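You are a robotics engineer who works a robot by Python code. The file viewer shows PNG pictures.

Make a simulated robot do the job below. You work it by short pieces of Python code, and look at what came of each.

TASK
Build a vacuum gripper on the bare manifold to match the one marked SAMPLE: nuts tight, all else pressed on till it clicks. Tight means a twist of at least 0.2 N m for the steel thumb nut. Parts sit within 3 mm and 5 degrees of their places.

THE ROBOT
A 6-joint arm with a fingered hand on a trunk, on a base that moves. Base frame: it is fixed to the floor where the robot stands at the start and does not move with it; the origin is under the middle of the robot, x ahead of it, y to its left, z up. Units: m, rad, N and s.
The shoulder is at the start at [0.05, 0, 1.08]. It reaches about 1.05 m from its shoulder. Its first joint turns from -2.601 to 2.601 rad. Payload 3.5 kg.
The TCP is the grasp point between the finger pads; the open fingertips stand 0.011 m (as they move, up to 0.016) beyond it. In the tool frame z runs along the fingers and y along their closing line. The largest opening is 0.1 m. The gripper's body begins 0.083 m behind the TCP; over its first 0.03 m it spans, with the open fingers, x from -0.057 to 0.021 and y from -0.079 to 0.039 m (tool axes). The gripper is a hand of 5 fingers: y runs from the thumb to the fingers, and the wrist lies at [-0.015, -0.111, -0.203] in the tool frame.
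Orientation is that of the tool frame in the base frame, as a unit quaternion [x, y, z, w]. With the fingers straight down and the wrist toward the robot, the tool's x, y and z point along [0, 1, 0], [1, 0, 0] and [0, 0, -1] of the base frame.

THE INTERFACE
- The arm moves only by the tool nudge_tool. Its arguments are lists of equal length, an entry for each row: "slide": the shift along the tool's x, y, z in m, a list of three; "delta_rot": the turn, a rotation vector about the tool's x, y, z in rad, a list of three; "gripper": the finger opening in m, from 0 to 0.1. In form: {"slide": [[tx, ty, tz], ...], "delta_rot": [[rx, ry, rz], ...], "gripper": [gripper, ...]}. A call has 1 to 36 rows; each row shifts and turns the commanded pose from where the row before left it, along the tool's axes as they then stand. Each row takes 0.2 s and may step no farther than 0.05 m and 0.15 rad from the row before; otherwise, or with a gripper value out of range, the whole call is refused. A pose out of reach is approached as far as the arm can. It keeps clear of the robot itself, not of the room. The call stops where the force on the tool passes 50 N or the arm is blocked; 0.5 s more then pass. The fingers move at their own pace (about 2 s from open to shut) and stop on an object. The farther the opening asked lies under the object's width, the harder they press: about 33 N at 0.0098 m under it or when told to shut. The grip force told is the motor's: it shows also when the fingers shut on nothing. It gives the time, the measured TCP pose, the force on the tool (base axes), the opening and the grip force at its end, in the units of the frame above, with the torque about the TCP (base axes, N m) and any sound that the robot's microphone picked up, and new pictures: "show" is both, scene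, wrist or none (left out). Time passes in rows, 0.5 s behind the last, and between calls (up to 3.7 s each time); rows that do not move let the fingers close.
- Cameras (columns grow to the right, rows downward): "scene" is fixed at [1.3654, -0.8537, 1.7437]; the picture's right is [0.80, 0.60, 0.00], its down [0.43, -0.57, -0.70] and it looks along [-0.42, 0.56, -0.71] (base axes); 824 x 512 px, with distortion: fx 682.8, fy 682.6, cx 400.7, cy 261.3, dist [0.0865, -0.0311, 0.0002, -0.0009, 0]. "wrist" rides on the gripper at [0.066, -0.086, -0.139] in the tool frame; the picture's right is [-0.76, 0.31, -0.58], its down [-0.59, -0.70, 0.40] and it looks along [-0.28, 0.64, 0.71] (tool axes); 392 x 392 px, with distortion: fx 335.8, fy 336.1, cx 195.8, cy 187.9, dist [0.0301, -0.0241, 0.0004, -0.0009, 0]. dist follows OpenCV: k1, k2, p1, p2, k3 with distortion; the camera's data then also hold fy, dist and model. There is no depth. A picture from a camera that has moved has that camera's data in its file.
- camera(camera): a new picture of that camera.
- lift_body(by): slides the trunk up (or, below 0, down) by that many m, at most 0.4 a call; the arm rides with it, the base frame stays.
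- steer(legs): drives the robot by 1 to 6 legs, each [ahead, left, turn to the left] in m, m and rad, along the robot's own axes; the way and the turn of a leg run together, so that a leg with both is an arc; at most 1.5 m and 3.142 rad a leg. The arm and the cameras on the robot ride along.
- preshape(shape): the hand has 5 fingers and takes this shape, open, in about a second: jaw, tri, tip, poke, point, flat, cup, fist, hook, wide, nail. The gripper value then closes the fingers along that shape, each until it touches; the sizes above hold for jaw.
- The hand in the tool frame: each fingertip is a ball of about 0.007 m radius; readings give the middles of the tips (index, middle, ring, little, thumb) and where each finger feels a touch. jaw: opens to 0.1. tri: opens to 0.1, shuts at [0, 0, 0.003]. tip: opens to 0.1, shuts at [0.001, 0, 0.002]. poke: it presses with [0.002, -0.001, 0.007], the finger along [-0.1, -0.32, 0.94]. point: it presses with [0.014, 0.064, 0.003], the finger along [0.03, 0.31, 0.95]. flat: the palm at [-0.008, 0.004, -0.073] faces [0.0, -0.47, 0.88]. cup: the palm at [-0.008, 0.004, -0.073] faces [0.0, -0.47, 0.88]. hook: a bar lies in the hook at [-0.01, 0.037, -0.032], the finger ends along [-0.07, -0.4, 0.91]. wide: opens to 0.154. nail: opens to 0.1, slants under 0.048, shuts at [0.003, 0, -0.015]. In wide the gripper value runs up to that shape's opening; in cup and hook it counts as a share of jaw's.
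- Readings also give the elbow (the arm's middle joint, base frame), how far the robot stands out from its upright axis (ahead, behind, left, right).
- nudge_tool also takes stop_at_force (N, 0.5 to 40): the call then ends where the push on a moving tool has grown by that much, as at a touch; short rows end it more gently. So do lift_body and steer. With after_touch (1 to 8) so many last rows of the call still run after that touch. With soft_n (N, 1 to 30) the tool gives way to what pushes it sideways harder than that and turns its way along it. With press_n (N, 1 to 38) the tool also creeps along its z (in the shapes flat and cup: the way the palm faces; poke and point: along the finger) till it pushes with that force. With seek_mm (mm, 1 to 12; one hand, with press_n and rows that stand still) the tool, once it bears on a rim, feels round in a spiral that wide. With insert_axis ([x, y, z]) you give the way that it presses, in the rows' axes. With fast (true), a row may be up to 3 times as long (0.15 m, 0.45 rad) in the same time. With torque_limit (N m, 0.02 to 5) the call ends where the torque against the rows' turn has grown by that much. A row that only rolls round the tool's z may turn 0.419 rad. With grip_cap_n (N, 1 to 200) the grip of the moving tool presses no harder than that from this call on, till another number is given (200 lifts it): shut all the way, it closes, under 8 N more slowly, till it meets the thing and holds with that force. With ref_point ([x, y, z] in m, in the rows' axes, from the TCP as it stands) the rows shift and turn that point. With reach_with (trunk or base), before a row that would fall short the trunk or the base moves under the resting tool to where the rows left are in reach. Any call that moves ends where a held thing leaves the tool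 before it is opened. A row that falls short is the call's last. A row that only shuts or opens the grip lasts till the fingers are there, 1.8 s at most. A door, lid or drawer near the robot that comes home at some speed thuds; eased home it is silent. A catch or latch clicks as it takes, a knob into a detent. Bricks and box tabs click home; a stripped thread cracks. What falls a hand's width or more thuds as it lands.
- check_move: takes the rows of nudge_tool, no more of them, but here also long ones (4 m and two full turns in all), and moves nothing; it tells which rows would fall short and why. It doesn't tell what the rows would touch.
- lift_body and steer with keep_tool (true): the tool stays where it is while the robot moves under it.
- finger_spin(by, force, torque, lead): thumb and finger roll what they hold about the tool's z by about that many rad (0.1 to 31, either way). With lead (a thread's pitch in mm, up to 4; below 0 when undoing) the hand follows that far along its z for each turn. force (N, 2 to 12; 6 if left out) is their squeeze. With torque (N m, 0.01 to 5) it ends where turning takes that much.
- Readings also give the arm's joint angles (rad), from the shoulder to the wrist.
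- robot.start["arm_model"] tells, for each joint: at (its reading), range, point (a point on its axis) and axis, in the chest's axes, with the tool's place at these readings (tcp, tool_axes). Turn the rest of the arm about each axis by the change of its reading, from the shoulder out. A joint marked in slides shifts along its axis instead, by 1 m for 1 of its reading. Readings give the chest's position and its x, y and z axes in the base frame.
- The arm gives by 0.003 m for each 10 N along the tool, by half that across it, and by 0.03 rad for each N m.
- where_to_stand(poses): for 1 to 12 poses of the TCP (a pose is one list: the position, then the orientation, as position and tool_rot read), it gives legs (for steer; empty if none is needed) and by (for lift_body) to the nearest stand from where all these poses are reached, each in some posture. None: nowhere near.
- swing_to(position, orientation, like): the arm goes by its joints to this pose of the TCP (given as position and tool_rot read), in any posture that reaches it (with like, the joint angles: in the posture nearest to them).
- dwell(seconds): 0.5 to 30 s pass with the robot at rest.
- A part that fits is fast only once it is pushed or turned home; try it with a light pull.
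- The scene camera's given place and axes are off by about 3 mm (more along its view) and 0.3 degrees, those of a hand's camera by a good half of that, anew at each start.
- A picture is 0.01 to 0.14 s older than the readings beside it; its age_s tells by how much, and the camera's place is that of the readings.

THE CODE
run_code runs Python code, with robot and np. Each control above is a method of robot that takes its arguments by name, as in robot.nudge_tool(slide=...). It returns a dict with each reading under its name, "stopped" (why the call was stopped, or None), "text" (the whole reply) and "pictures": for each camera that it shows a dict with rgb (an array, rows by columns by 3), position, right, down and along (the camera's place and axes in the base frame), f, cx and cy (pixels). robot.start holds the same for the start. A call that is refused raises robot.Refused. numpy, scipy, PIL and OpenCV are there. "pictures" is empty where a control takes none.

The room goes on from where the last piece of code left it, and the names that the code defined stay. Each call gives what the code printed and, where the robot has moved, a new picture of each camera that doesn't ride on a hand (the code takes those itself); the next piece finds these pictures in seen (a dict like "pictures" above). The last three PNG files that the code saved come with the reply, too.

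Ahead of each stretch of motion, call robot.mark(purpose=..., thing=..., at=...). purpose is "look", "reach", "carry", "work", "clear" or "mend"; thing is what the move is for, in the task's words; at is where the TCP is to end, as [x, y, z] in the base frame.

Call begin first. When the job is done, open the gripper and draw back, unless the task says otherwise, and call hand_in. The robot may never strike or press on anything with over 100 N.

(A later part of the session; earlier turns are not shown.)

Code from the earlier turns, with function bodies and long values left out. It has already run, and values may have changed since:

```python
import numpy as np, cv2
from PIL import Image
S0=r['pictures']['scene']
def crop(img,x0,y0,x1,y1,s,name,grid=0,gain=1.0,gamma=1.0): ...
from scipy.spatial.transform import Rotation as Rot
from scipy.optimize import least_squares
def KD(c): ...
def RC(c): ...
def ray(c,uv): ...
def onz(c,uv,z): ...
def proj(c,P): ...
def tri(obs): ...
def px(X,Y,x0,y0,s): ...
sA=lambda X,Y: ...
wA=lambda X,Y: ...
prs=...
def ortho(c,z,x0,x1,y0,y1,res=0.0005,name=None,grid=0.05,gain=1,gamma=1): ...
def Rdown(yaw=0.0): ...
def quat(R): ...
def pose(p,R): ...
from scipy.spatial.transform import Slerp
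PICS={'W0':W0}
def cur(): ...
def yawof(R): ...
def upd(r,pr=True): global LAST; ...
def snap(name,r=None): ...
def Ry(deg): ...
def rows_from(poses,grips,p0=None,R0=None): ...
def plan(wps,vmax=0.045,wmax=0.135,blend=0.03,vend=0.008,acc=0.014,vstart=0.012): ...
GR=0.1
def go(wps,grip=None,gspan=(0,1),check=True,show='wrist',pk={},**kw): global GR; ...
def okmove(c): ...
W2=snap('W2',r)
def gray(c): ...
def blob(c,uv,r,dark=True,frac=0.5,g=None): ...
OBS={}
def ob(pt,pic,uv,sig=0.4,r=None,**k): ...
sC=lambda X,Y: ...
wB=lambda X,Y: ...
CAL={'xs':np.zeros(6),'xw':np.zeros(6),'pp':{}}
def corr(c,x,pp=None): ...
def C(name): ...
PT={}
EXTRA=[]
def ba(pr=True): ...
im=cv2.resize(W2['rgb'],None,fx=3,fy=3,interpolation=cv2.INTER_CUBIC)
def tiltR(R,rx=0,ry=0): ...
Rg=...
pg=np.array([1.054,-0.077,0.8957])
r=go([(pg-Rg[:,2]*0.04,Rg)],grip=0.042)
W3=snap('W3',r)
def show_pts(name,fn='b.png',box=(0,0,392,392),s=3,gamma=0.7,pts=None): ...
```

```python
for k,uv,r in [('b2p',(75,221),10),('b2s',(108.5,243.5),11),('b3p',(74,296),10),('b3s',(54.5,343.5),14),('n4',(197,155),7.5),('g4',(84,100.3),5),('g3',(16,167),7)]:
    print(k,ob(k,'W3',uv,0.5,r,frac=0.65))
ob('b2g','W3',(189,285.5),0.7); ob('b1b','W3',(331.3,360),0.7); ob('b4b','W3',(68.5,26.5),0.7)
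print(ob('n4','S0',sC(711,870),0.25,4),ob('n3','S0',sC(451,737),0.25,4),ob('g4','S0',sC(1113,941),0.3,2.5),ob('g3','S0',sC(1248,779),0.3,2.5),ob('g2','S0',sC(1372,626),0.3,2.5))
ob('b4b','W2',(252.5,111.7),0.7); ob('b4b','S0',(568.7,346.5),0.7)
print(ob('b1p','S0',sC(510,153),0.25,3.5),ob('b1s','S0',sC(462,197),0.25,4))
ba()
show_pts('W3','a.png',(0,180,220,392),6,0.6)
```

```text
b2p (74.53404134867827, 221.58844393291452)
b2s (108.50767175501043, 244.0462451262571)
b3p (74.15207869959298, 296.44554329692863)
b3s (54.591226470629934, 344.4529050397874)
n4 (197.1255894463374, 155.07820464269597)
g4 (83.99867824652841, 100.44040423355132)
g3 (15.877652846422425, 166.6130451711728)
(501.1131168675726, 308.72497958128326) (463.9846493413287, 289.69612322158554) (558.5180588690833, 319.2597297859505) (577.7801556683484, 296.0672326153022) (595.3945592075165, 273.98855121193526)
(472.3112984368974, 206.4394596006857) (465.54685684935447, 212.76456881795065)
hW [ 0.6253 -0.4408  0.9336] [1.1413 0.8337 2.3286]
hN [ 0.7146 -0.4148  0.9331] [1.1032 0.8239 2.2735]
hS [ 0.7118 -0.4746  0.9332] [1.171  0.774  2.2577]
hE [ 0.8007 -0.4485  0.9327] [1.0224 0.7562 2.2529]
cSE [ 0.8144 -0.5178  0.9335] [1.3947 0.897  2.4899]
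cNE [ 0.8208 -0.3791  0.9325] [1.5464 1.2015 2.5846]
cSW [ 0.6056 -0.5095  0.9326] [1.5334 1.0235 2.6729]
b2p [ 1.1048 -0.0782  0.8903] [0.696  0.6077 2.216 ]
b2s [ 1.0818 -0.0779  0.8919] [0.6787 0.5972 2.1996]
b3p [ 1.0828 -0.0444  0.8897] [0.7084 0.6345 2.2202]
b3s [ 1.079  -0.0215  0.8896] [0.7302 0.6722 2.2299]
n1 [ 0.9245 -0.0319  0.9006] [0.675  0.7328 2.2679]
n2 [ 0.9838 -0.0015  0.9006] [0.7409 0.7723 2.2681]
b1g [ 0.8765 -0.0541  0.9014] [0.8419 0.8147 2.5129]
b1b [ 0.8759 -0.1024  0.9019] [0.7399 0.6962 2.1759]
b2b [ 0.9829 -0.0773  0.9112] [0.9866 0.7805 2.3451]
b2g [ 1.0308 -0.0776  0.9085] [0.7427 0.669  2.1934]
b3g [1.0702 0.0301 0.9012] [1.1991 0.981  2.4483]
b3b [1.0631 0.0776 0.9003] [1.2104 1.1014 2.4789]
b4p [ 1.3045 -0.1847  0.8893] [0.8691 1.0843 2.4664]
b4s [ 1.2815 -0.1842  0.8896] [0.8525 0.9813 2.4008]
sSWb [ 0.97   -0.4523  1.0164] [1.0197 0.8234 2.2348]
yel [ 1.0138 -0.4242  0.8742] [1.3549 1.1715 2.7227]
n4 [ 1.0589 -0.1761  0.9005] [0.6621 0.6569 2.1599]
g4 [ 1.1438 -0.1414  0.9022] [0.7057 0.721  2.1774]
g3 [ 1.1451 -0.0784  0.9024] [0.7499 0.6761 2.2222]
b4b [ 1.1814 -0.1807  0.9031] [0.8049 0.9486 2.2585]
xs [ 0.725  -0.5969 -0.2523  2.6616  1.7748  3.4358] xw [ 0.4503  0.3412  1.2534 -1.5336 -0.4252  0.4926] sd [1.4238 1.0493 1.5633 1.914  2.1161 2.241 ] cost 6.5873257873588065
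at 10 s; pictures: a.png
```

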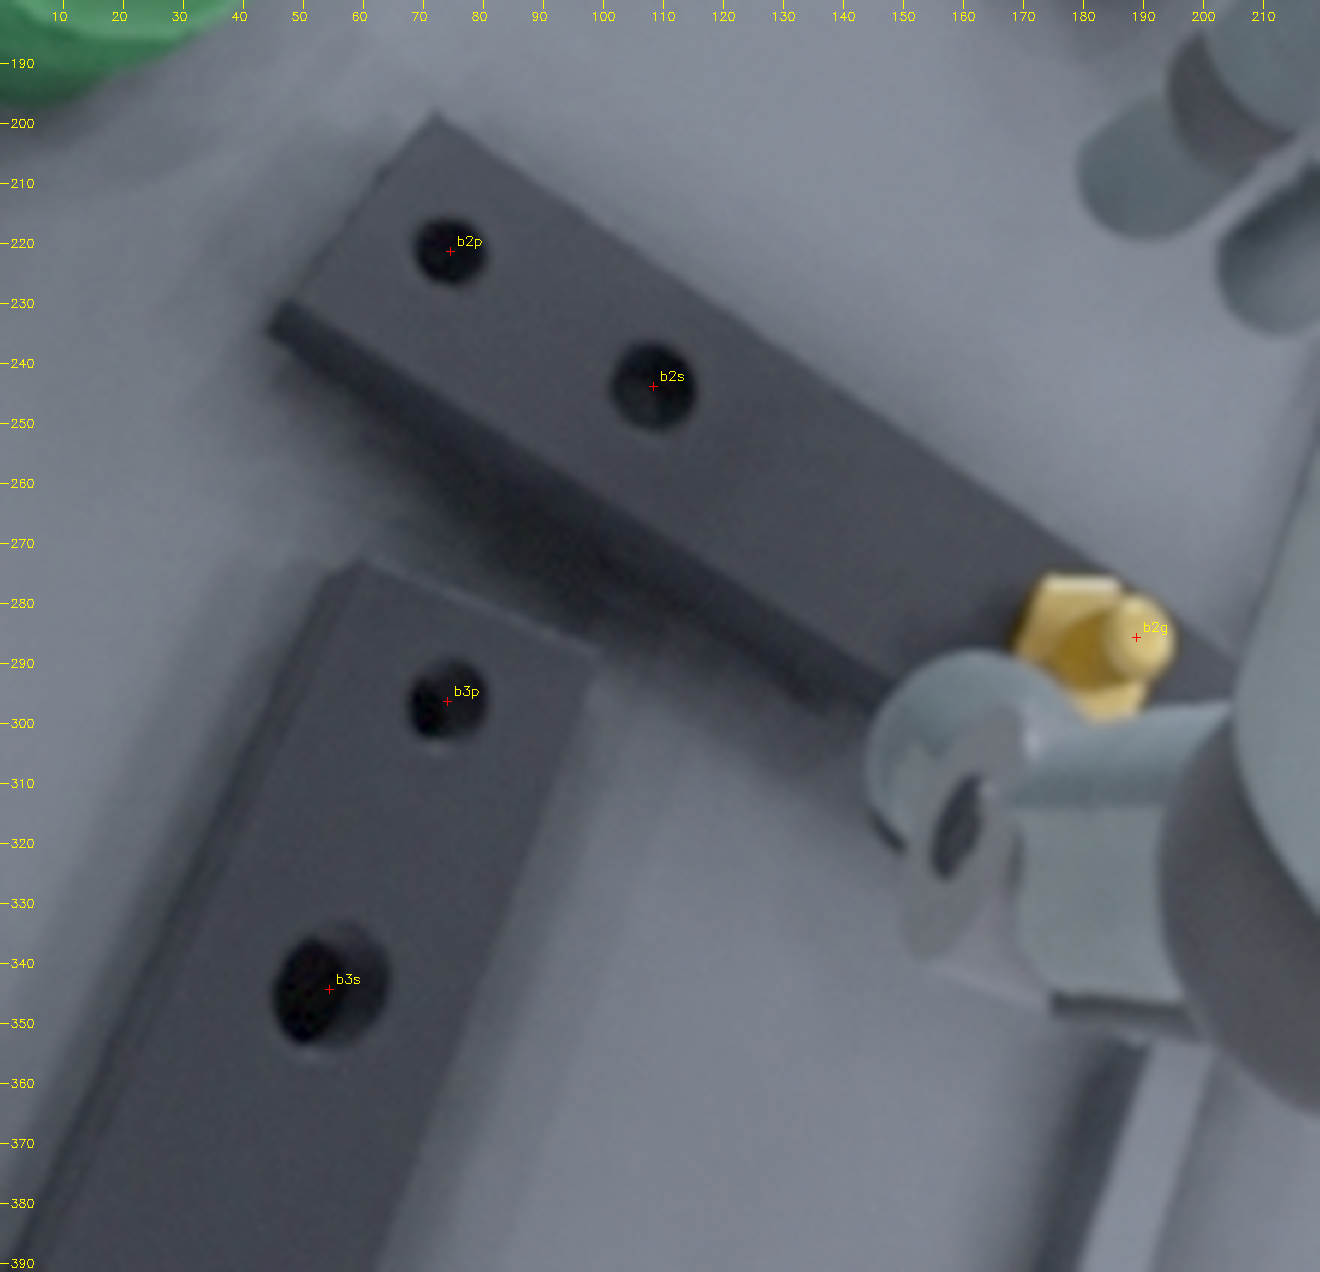

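```python
c=C('W3')
for t in W3['tips'][:2]: print(proj(c,W3['tcp']+W3['Rt']@t))
def line_poses(p1,R1,steps,p0=None,R0=None):
    if p0 is None: p0,R0=cur()
    s=np.cumsum(steps)/np.sum(steps); sl=Slerp([0,1],Rot.from_matrix([R0,R1]))
    return [(p0+(np.array(p1)-p0)*a,sl(min(a,1)).as_matrix()) for a in s]
def descend(p1,R1,extra,step=0.001,F=2.5,grip=None,fast=0.005,show='wrist',dirv=None,**kw):
    """to p1 in longer rows, then on by `extra` in short rows, ending at a touch"""
    global GR
    p0,R0=cur(); p1=np.array(p1,float); d=np.linalg.norm(p1-p0); m=int(np.ceil(extra/step-1e-6)); n=int(min(max(1,np.ceil(d/fast)),36-m))
    dv=R1[:,2] if dirv is None else np.array(dirv,float)
    poses=line_poses(p1,R1,np.ones(n))+[(p1+dv*step*(i+1),R1) for i in range(m)]
    g1=GR if grip is None else grip
    gs=[GR+(g1-GR)*min(1,(i+1)/n) for i in range(len(poses))]
    r=robot.nudge_tool(**rows_from(poses,gs),stop_at_force=F,show=show,**kw); GR=g1
    return upd(r)
Rg=tiltR(Ry(-90.3),ry=-4.0)
r=descend([1.054,-0.0777,0.897],Rg,0.009)
W4=snap('W4',r); show_pts('W4','a.png')
```

```text
[[192.3676 207.4255]]
[[213.6426 225.1201]]
t 13.7 p [ 1.056  -0.0772  0.8902] yaw -90.23 zaxis [-0.07   -0.0019 -0.9975] F [0.2, -0.2, 0.7] M [0.09, 0.04, -0.04] open 0.043 g 0.1 stopped stopped in row 17: the force on the tool changed by as much as was asked; the commanded pose now lies on the row's line, as far along as the tool got
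    fingertips: [[0.0057, 0.0283, 0.0038], [-0.011, 0.0273, 0.0038], [-0.0264, 0.0292, 0.0], [-0.0429, 0.0293, -0.0123], [0.0002, -0.0291, 0.0029]]
    touch: [-, -, -, -, [0.0043, -0.032, 0.0121]]
    joint angles: [-0.005, 1.592, 0.0, 0.293, -0.649, -1.648, 1.522]
    joints allow a turn about the tool's z of: [0.349, -2.618]
    stopped in row 17: the force on the tool changed by as much as was asked; the commanded pose now lies on the row's line, as far along as the tool got
at 14 s; pictures: scene, a.png
```

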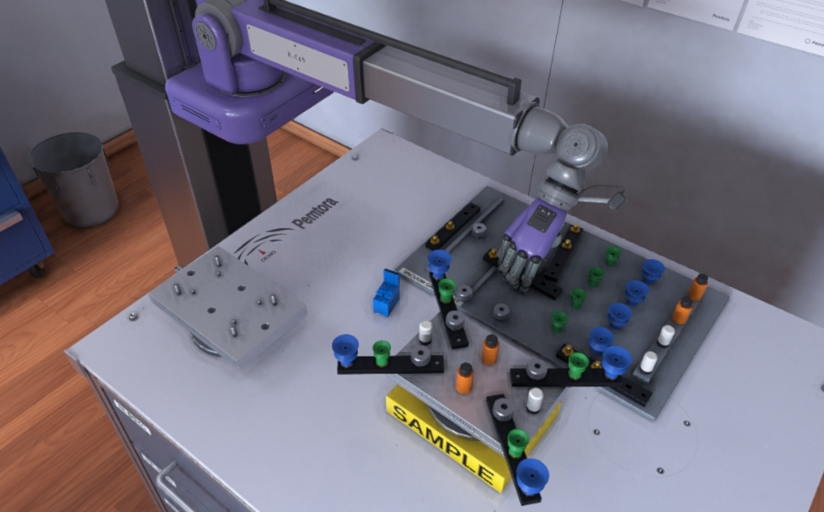

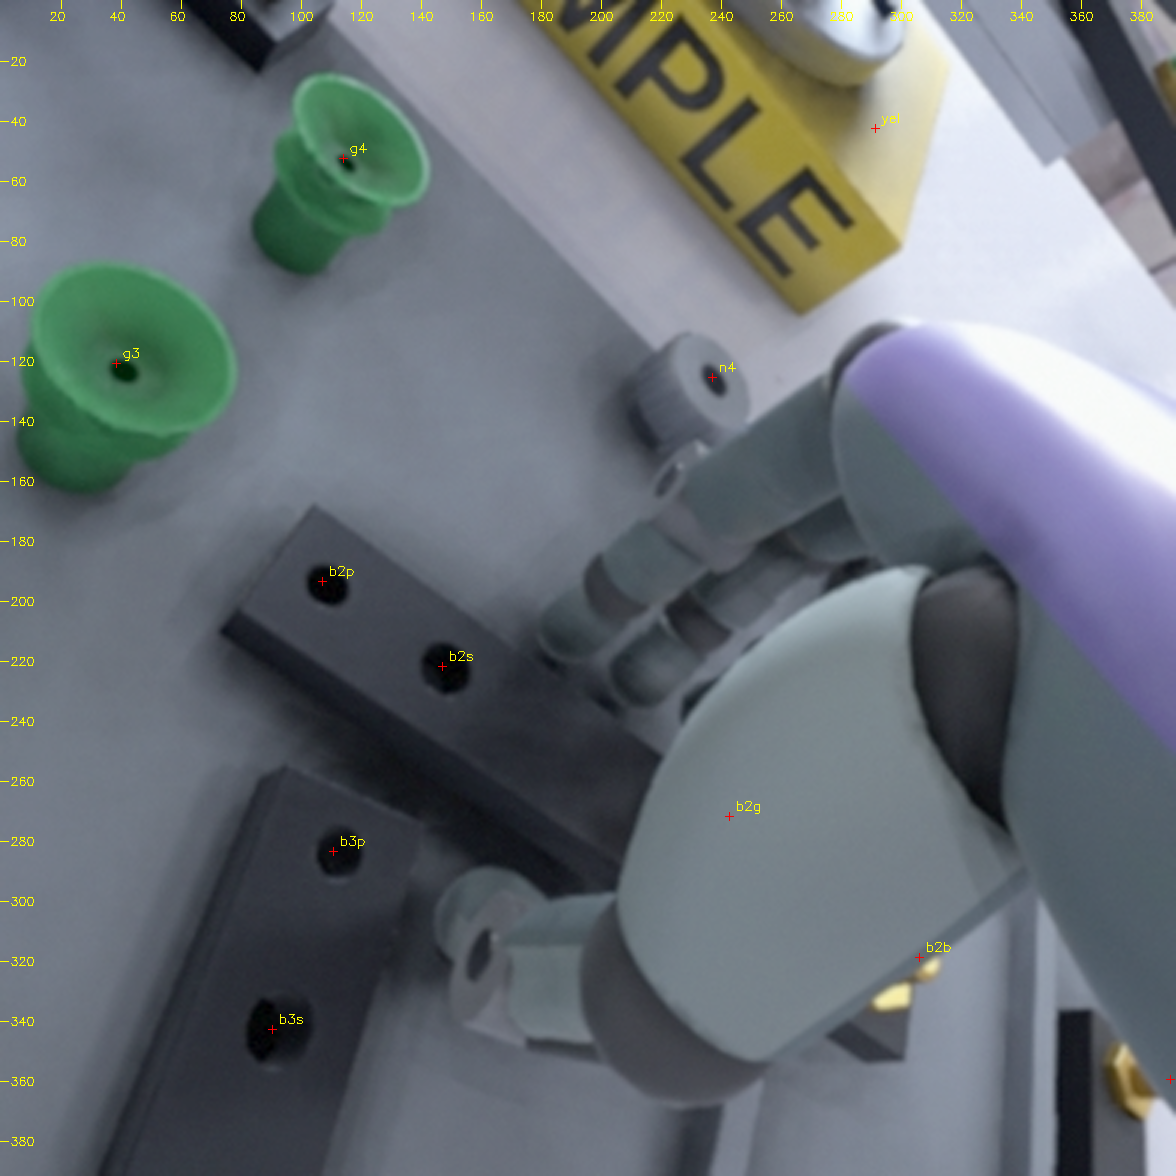

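```python
def auto(name,keys,r,sig=0.5,frac=0.65,maxd=5):
    c=C(name)
    for k in keys:
        uv=proj(c,PT[k])[0]; rr=r*c['f']/np.linalg.norm(PT[k]-c['position'])
        b=blob(PICS[name],uv,rr,frac=frac); d=np.array(b)-uv
        print(k,np.round(b,1),np.round(d,1))
        if np.linalg.norm(d)<maxd: OBS[k][name]=(b[0],b[1],sig)
auto('W4',['b2p','b2s','b3p'],0.0058); auto('W4',['g3','g4'],0.004); auto('W4',['n4'],0.006)
ob('b3s','W4',(92.5,342.5),0.8); ob('b3s','W3',(55,343.7),0.6); ob('b2b','W4',(308.5,321),1.0)
import inspect
PSIG=[0.0008,0.001]
def ba(pr=True):
    pts=[k for k in OBS if len(OBS[k])>=2]; pics=sorted({p for k in pts for p in OBS[k] if p[0]=='W'})
    x0=np.concatenate([CAL['xs'],CAL['xw']]+[CAL['pp'].get(p,np.zeros(6)) for p in pics]+[PT[k] if k in PT else tri([(C(p),o[:2]) for p,o in OBS[k].items()])[0] for k in pts])
    n=12+6*len(pics); byp={}
    for i,k in enumerate(pts):
        for p,o in OBS[k].items(): byp.setdefault(p,[]).append((i,o))
    byp={p:([a[0] for a in l],np.array([a[1] for a in l])) for p,l in byp.items()}
    def rp(p,x):
        idx,o=byp[p]; P=x[n:].reshape(-1,3)
        if p[0]=='S': c=corr(PICS[p],x[:6])
        else: i=pics.index(p); c=corr(PICS[p],x[6:12],x[12+6*i:18+6*i])
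        return (proj(c,P[idx])-o[:,:2])/o[:,2:]
    sg=np.concatenate([[.003,.003,.005],[.0052]*3,[.0018,.0018,.003],[.003]*3]+[[PSIG[0]]*3+[PSIG[1]]*3 for p in pics])
    def ex(x):
        D=dict(zip(pts,x[n:].reshape(-1,3))); return np.concatenate([np.atleast_1d(e(D,x)) for e in EXTRA]+[[]])
    def f(x): return np.concatenate([x[:n]/sg]+[rp(p,x).ravel() for p in byp]+[ex(x)])
    def J(x):
        h=1e-6; Js=[np.eye(n,len(x))/sg[:,None]]
        for p,(idx,o) in byp.items():
            r0=rp(p,x); Jp=np.zeros((r0.size,len(x)))
            cols=list(range(6)) if p[0]=='S' else list(range(6,12))+list(range(12+6*pics.index(p),18+6*pics.index(p)))
            for j in cols: y=x.copy(); y[j]+=h; Jp[:,j]=(rp(p,y)-r0).ravel()/h
            for a in range(3):
                y=x.copy(); y[n+a::3]+=h; d=(rp(p,y)-r0)/h
                for m,i in enumerate(idx): Jp[2*m:2*m+2,n+3*i+a]=d[m]
            Js.append(Jp)
        e0=ex(x); Je=np.zeros((len(e0),len(x)))
        if len(e0):
            for j in list(range(12))+list(range(n,len(x))): y=x.copy(); y[j]+=h; Je[:,j]=(ex(y)-e0)/h
        return np.vstack(Js+[Je])
    s=least_squares(f,x0,J,x_scale=0.001,loss='soft_l1',f_scale=2.0,max_nfev=40); x=s.x
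    for p,(idx,o) in byp.items():
        for i,e,oo in zip(idx,rp(p,x),o):
            if np.abs(e).max()>2.2: print('  resid',p,pts[i],e*oo[2])
    CAL['xs']=x[:6]; CAL['xw']=x[6:12]
    for i,p in enumerate(pics): CAL['pp'][p]=x[12+6*i:18+6*i]
    sd=np.sqrt(np.diag(np.linalg.pinv(s.jac.T@s.jac)))
    for i,k in enumerate(pts):
        PT[k]=x[n+3*i:n+3*i+3]
        if pr is True or (pr and k in pr): print(k,PT[k],np.round(sd[n+3*i:n+3*i+3]*1000,1))
    print('xs',np.round(x[:6]*1000,1),'xw',np.round(x[6:12]*1000,1),'sd',np.round(sd[6:12]*1000,1),'cost %.1f'%s.cost)
    for p in pics[-4:]: print(p,np.round(CAL['pp'][p]*1000,1))
ba(['b2p','b2s','b3p','b3s','b4p','hE','n4','g3'])
ortho(C('W4'),PT['b3p'][2],1.04,1.13,-0.11,0.0,0.0001,'a.png',grid=0.01,gamma=0.6)
crop(W4['rgb'],60,150,220,340,7,'b.png',10,gamma=0.55);
```

```text
b2p [108.7 194.7] [1.6 1.3]
b2s [148.2 222.4] [1.3 0.8]
b3p [112.7 283.6] [2.  0.3]
g3 [ 41.6 122.2] [3.1 1.5]
g4 [115.2  54.2] [1.4 2. ]
n4 [237.6 126.4] [0.5 1.1]
hE [ 0.8009 -0.4483  0.9329] [1.2 1.  2.3]
b2p [ 1.1045 -0.0779  0.8906] [0.9 0.9 2.2]
b2s [ 1.0815 -0.0777  0.8922] [0.9 0.9 2.2]
b3p [ 1.0825 -0.0443  0.89  ] [0.9 0.9 2.2]
b3s [ 1.0787 -0.0214  0.8899] [0.9 0.9 2.2]
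b4p [ 1.3041 -0.1845  0.8898] [1.  1.3 2.5]
n4 [ 1.0586 -0.1759  0.9008] [0.8 0.8 2.2]
g3 [ 1.1448 -0.0782  0.9028] [0.9 0.9 2.2]
xs [ 1.1 -0.6  0.4  2.9  1.4  2.9] xw [ 0.4  0.5  0.6 -1.  -0.   0.6] sd [1.4 1.2 1.7 2.  2.1 2.3] cost 8.1
W1 [ 0.6  0.   0.4  0.1 -0.3  0.1]
W2 [-0.1 -0.1 -0.2  0.   0.1 -0.2]
W3 [-0.5 -0.2 -0.1  0.   0.  -0.4]
W4 [ 0.5  0.2  0.3 -0.1  0.   0.2]
at 14 s; pictures: a.png, b.png
```

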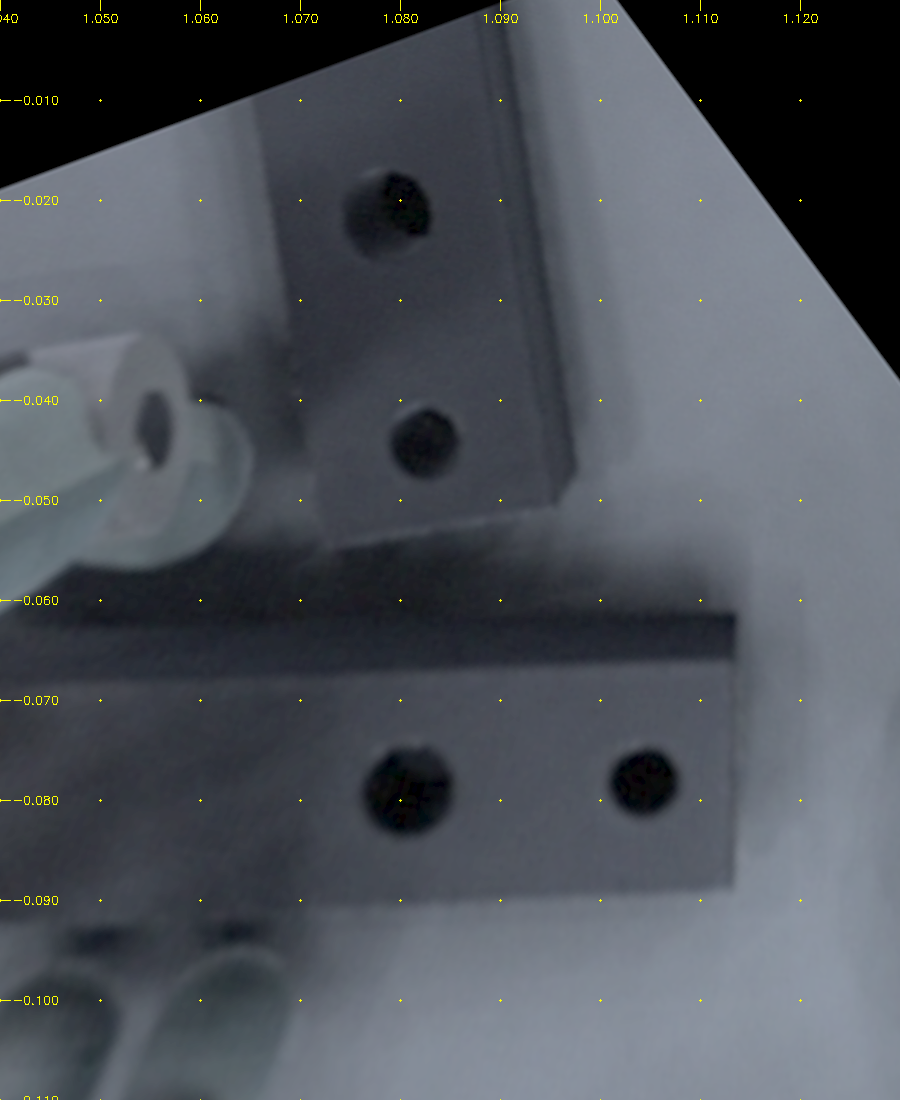

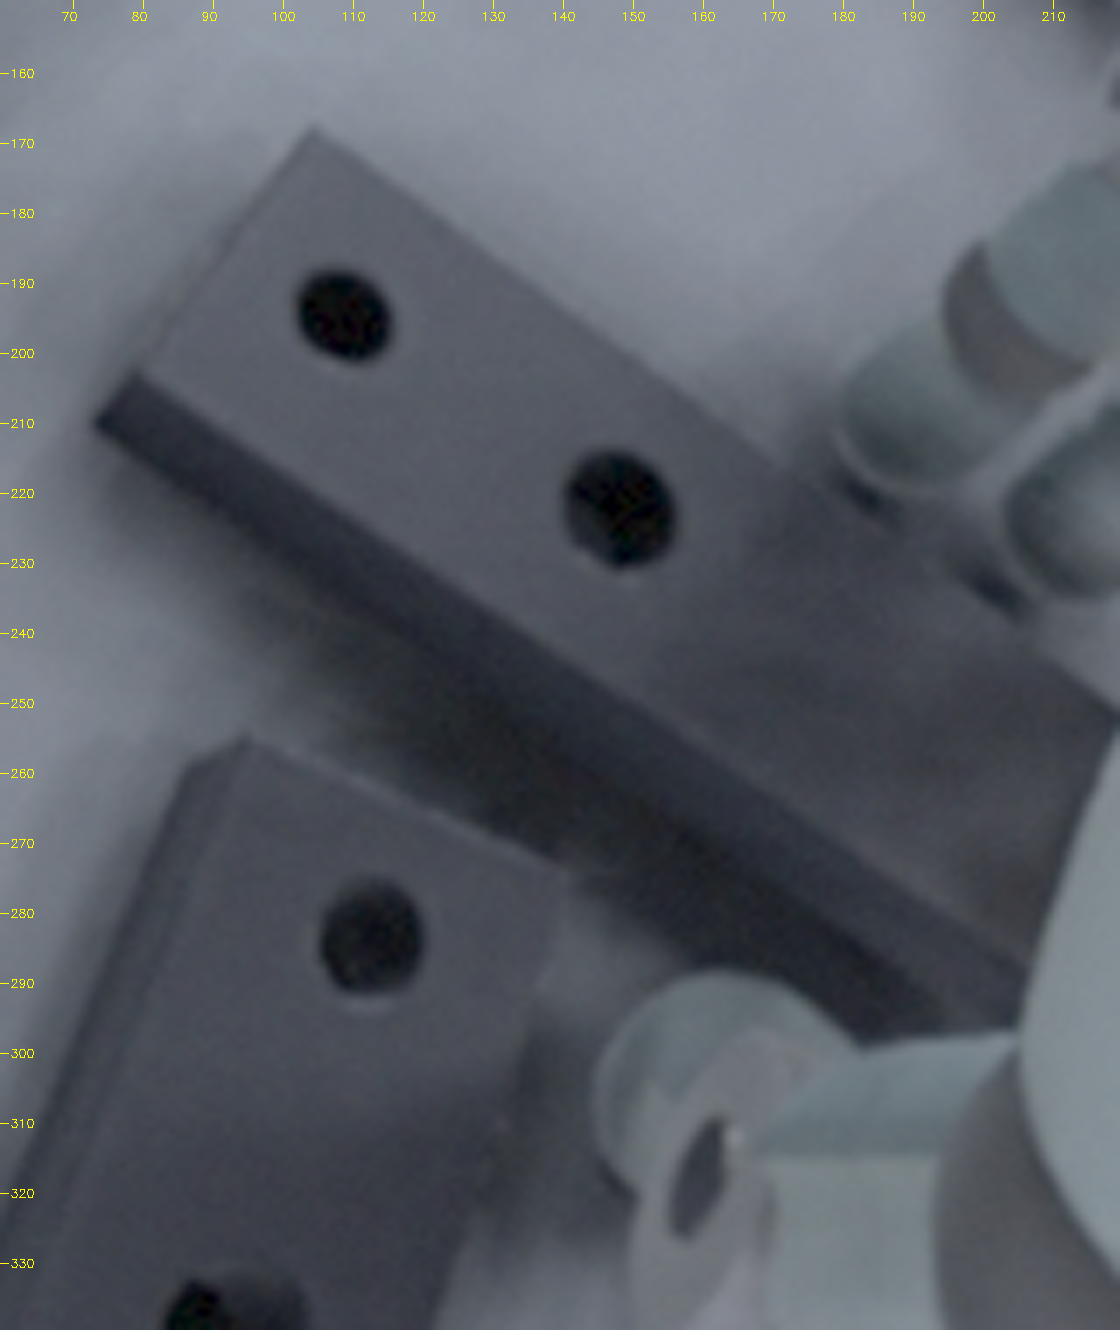

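```python
EXTRA.append(lambda D,x:(D['b3p'][2]-0.888)/0.001)
def grip_to(g,dp=(0,0,0),n=1,cap=None,show='wrist',**kw):
    global GR
    p,R=cur(); poses=[(p+np.array(dp)*min(1,(i+1)/n),R) for i in range(n)]
    gs=[GR]*(n-1)+[g] if n>1 else [g]
    if np.linalg.norm(dp)>0: poses.append(poses[-1]); gs.append(g)
    if cap is not None: kw['grip_cap_n']=cap
    r=robot.nudge_tool(**rows_from(poses,gs),show=show,**kw); GR=g
    return upd(r)
r=grip_to(0.0,(0,-0.001,0.0035),cap=20)
W5=snap('W5',r); ba(['b2p','b2s','hE']); show_pts('W5','a.png')
```

```text
t 14.7 p [ 1.0566 -0.0796  0.8951] yaw -90.22 zaxis [-0.07   -0.0039 -0.9975] F [-0.5, -0.5, 0.7] M [-0.02, -0.02, 0.02] open 0.0197 g 0.0 stopped None
    fingertips: [[0.0064, 0.017, 0.0037], [-0.0107, 0.017, 0.0041], [-0.0273, 0.0159, 0.0022], [-0.0434, 0.0101, -0.0109], [0.0002, -0.0197, 0.0038]]
    touch: [[0.0066, 0.0107, 0.0044], -, [-0.0266, 0.0111, 0.0017], -, [-0.0001, -0.0128, 0.0036]]
    joint angles: [-0.003, 1.597, 0.0, 0.295, -0.651, -1.651, 1.518]
    joints allow a turn about the tool's z of: [0.349, -2.618]
hE [ 0.8006 -0.4483  0.9315] [1.2 1.  1.6]
b2p [ 1.1045 -0.0779  0.8889] [0.9 0.9 1. ]
b2s [ 1.0815 -0.0777  0.8905] [0.9 0.9 1. ]
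xs [ 1.2 -0.2  1.   2.4  1.3  3.4] xw [-0.5  1.   1.5 -1.3 -0.2  0.5] sd [1.  1.  1.3 2.  2.1 2.3] cost 8.4
W1 [ 0.5 -0.   0.4  0.1 -0.3  0.1]
W2 [-0.2 -0.  -0.3  0.   0.1 -0.1]
W3 [-0.5 -0.2 -0.2  0.   0.  -0.4]
W4 [ 0.5  0.2  0.2 -0.1  0.   0.2]
at 15 s; pictures: scene, a.png
```

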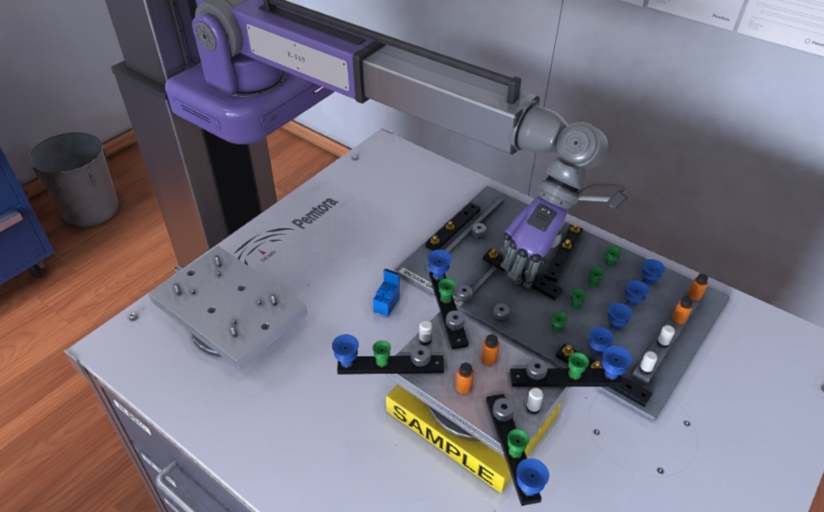

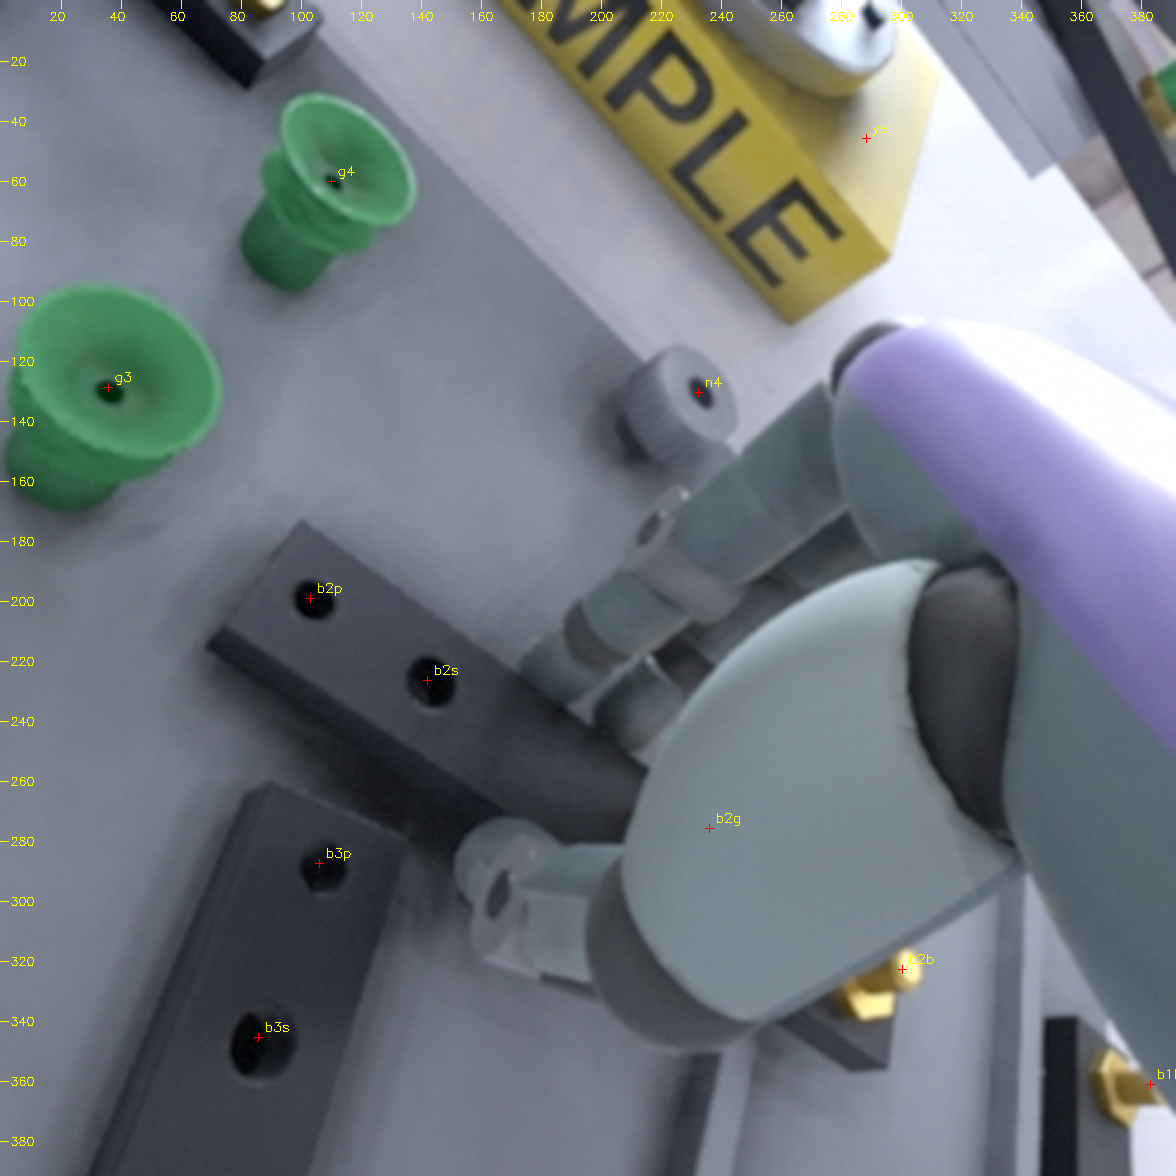

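```python
r=upd(robot.dwell(seconds=0.5))
W5b=snap('W5b'); show_pts('W5b','a.png')
```

```text
t 15.2 p [ 1.0567 -0.0794  0.895 ] yaw -90.22 zaxis [-0.07   -0.0039 -0.9975] F [-0.4, 0.4, 0.1] M [-0.01, 0.05, 0.03] open 0.017 g 20.3 stopped None
    mean force: [0.38, -0.28, 0.83]
    fingertips: [[0.0061, 0.0156, 0.0047], [-0.011, 0.0164, 0.0032], [-0.0271, 0.0139, 0.0014], [-0.0424, 0.0107, -0.0109], [0.0009, -0.0182, 0.0033]]
    touch: [[0.0058, 0.0116, 0.0043], [-0.0107, 0.0102, 0.0035], [-0.0268, 0.0091, 0.0015], -, [-0.0007, -0.0127, 0.0032]]
    joint angles: [-0.003, 1.597, 0.0, 0.295, -0.651, -1.651, 1.518]
at 15 s; pictures: scene, a.png
```

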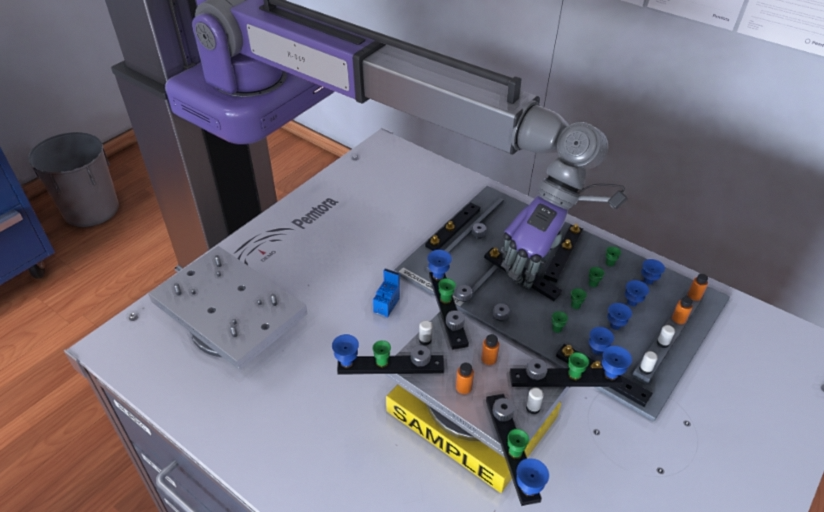

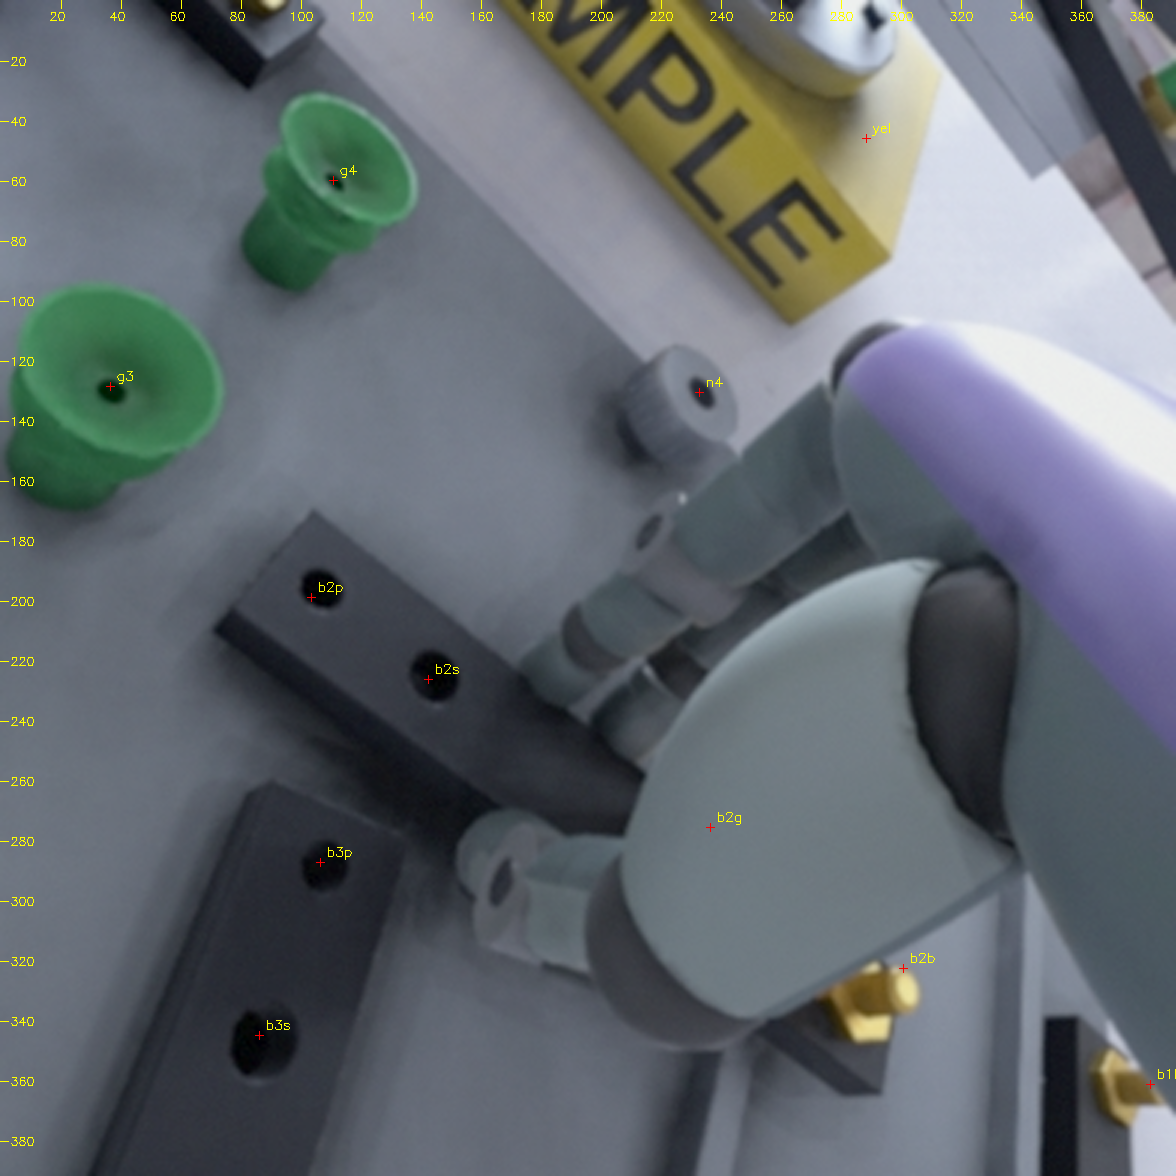

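```python
def Rz(deg): return Rot.from_euler('z',deg,degrees=True).as_matrix()
MAN={'c':np.array([0.7131,-0.4446,0.9315]),'yaw':-2.45,'pin':(0.048,0.025),'ang':39.0}
SG={'NE':(1,1),'NW':(-1,1),'SW':(-1,-1),'SE':(1,-1)}
def armpt(k,d,z=0):
    sx,sy=SG[k]; a=np.radians(MAN['ang'])
    return MAN['c']+Rz(MAN['yaw'])@np.array([sx*(MAN['pin'][0]+d*np.cos(a)),sy*(MAN['pin'][1]+d*np.sin(a)),z])
def armdir(k): v=armpt(k,1)-armpt(k,0); return np.degrees(np.arctan2(v[1],v[0]))
p,R=cur()
ph=armpt('SW',0.048,0.052); Rh=Ry(armdir('SW')+90-(-2.5)); print(ph,yawof(Rh))
robot.mark(purpose='carry',thing='bar',at=list(armpt('SW',0.048,0.012)))
r=go([(p+[0,0,0.04],R),((1.0,-0.11,1.075),Ry(-84)),((0.86,-0.27,1.08),Ry(-70)),(ph+[0.01,0.01,0.04],Rh),(ph,Rh)],pk=dict(vstart=0.006))
W6=snap('W6',r)
mp={k+'p':armpt(k,0) for k in SG}; mp.update({k+'s':armpt(k,0.023) for k in SG}); mp.update({k:PT[k] for k in('hW','hN','hS','hE')})
show_pts('W6','a.png',pts=mp)
```

```text
[ 0.6255 -0.4961  0.9835] -50.95000000000001
t 20.6 p [ 0.6234 -0.4934  0.9812] yaw -51.32 zaxis [ 0.0043  0.0058 -1.    ] F [0.1, 0.0, -0.9] M [-0.02, -0.01, 0.0] open 0.0135 g 20.2 stopped None
    fingertips: [[0.007, 0.0149, 0.004], [-0.0101, 0.015, 0.0036], [-0.0265, 0.0121, 0.0004], [-0.042, 0.0124, -0.0105], [0.0003, -0.0173, 0.0023]]
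    touch: [[0.0068, 0.0111, 0.0034], [-0.0111, 0.0117, 0.0038], [-0.0263, 0.0082, 0.0043], -, [0.0, -0.0125, 0.0034]]
    joint angles: [1.042, 1.772, 0.0, 0.047, 0.103, -1.134, -0.157]
    joints allow a turn about the tool's z of: [1.92, -0.873]
at 21 s; pictures: scene, a.png
```

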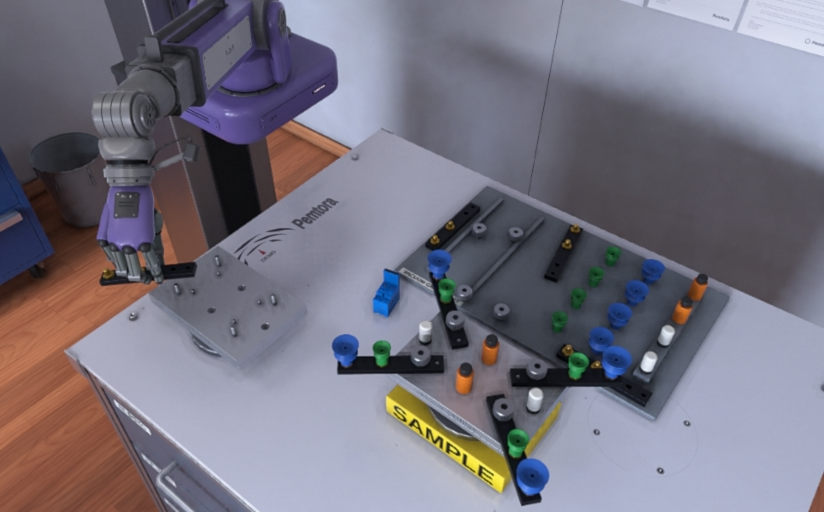

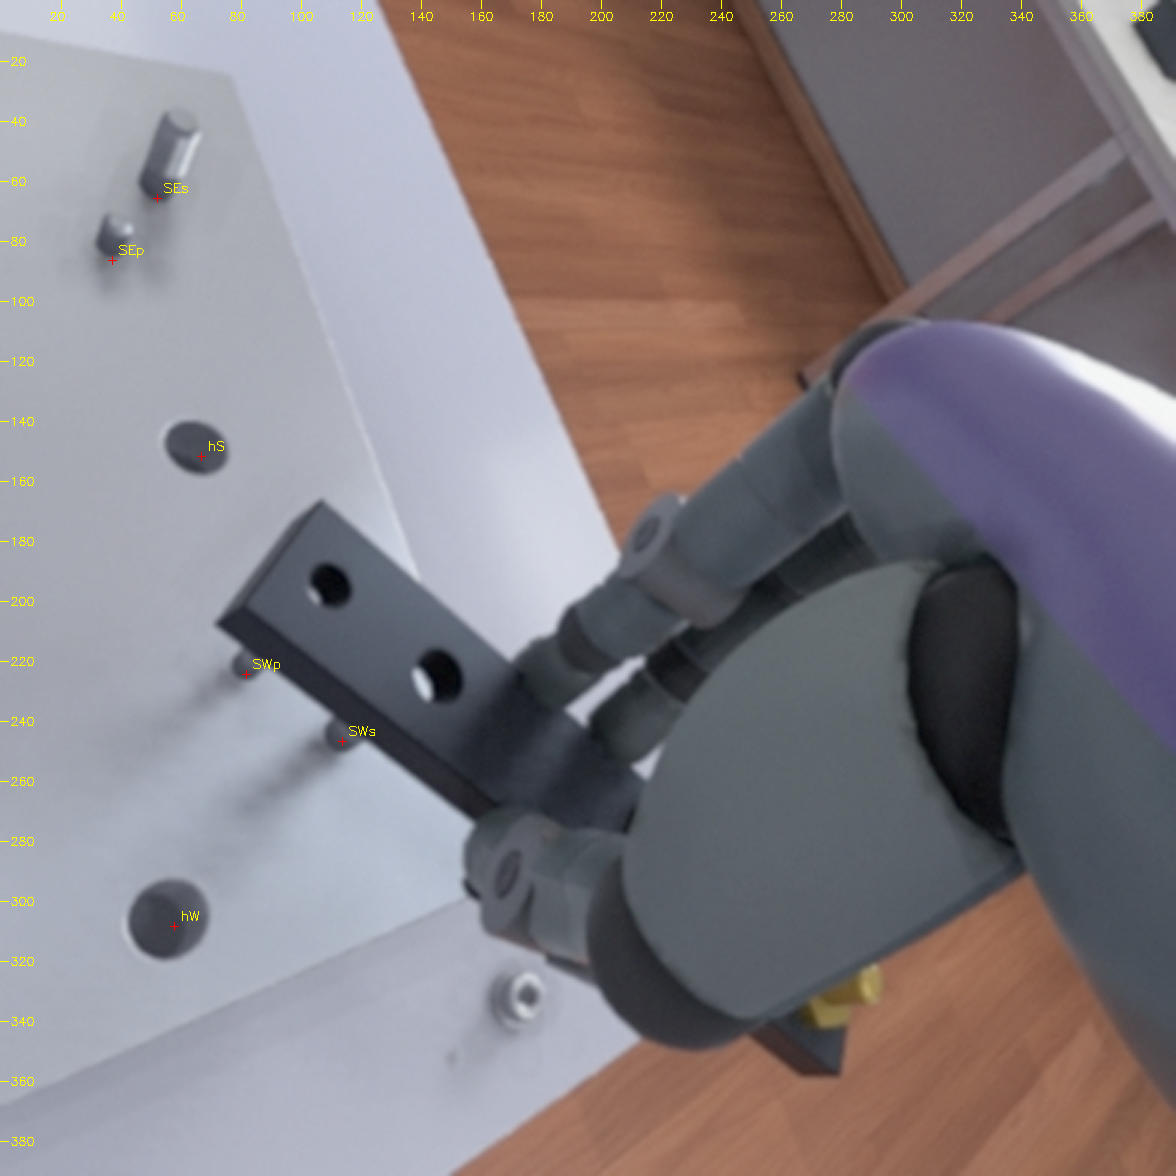

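```python
S6=seen['scene']; PICS['S6']=S6
crop(W6['rgb'],30,130,200,330,7,'a.png',10,gamma=0.6)
crop(W6['rgb'],15,15,105,105,12,'b.png',10,gamma=1)
a=crop(W6['rgb'],235,300,315,370,10,'c.png',10,gamma=0.6); b=crop(S6['rgb'],95,250,205,320,10,'c.png',10,gamma=0.6)
Image.fromarray(np.hstack([a,b])).save('c.png')
```

```text
at 21 s; pictures: a.png, b.png, c.png
```

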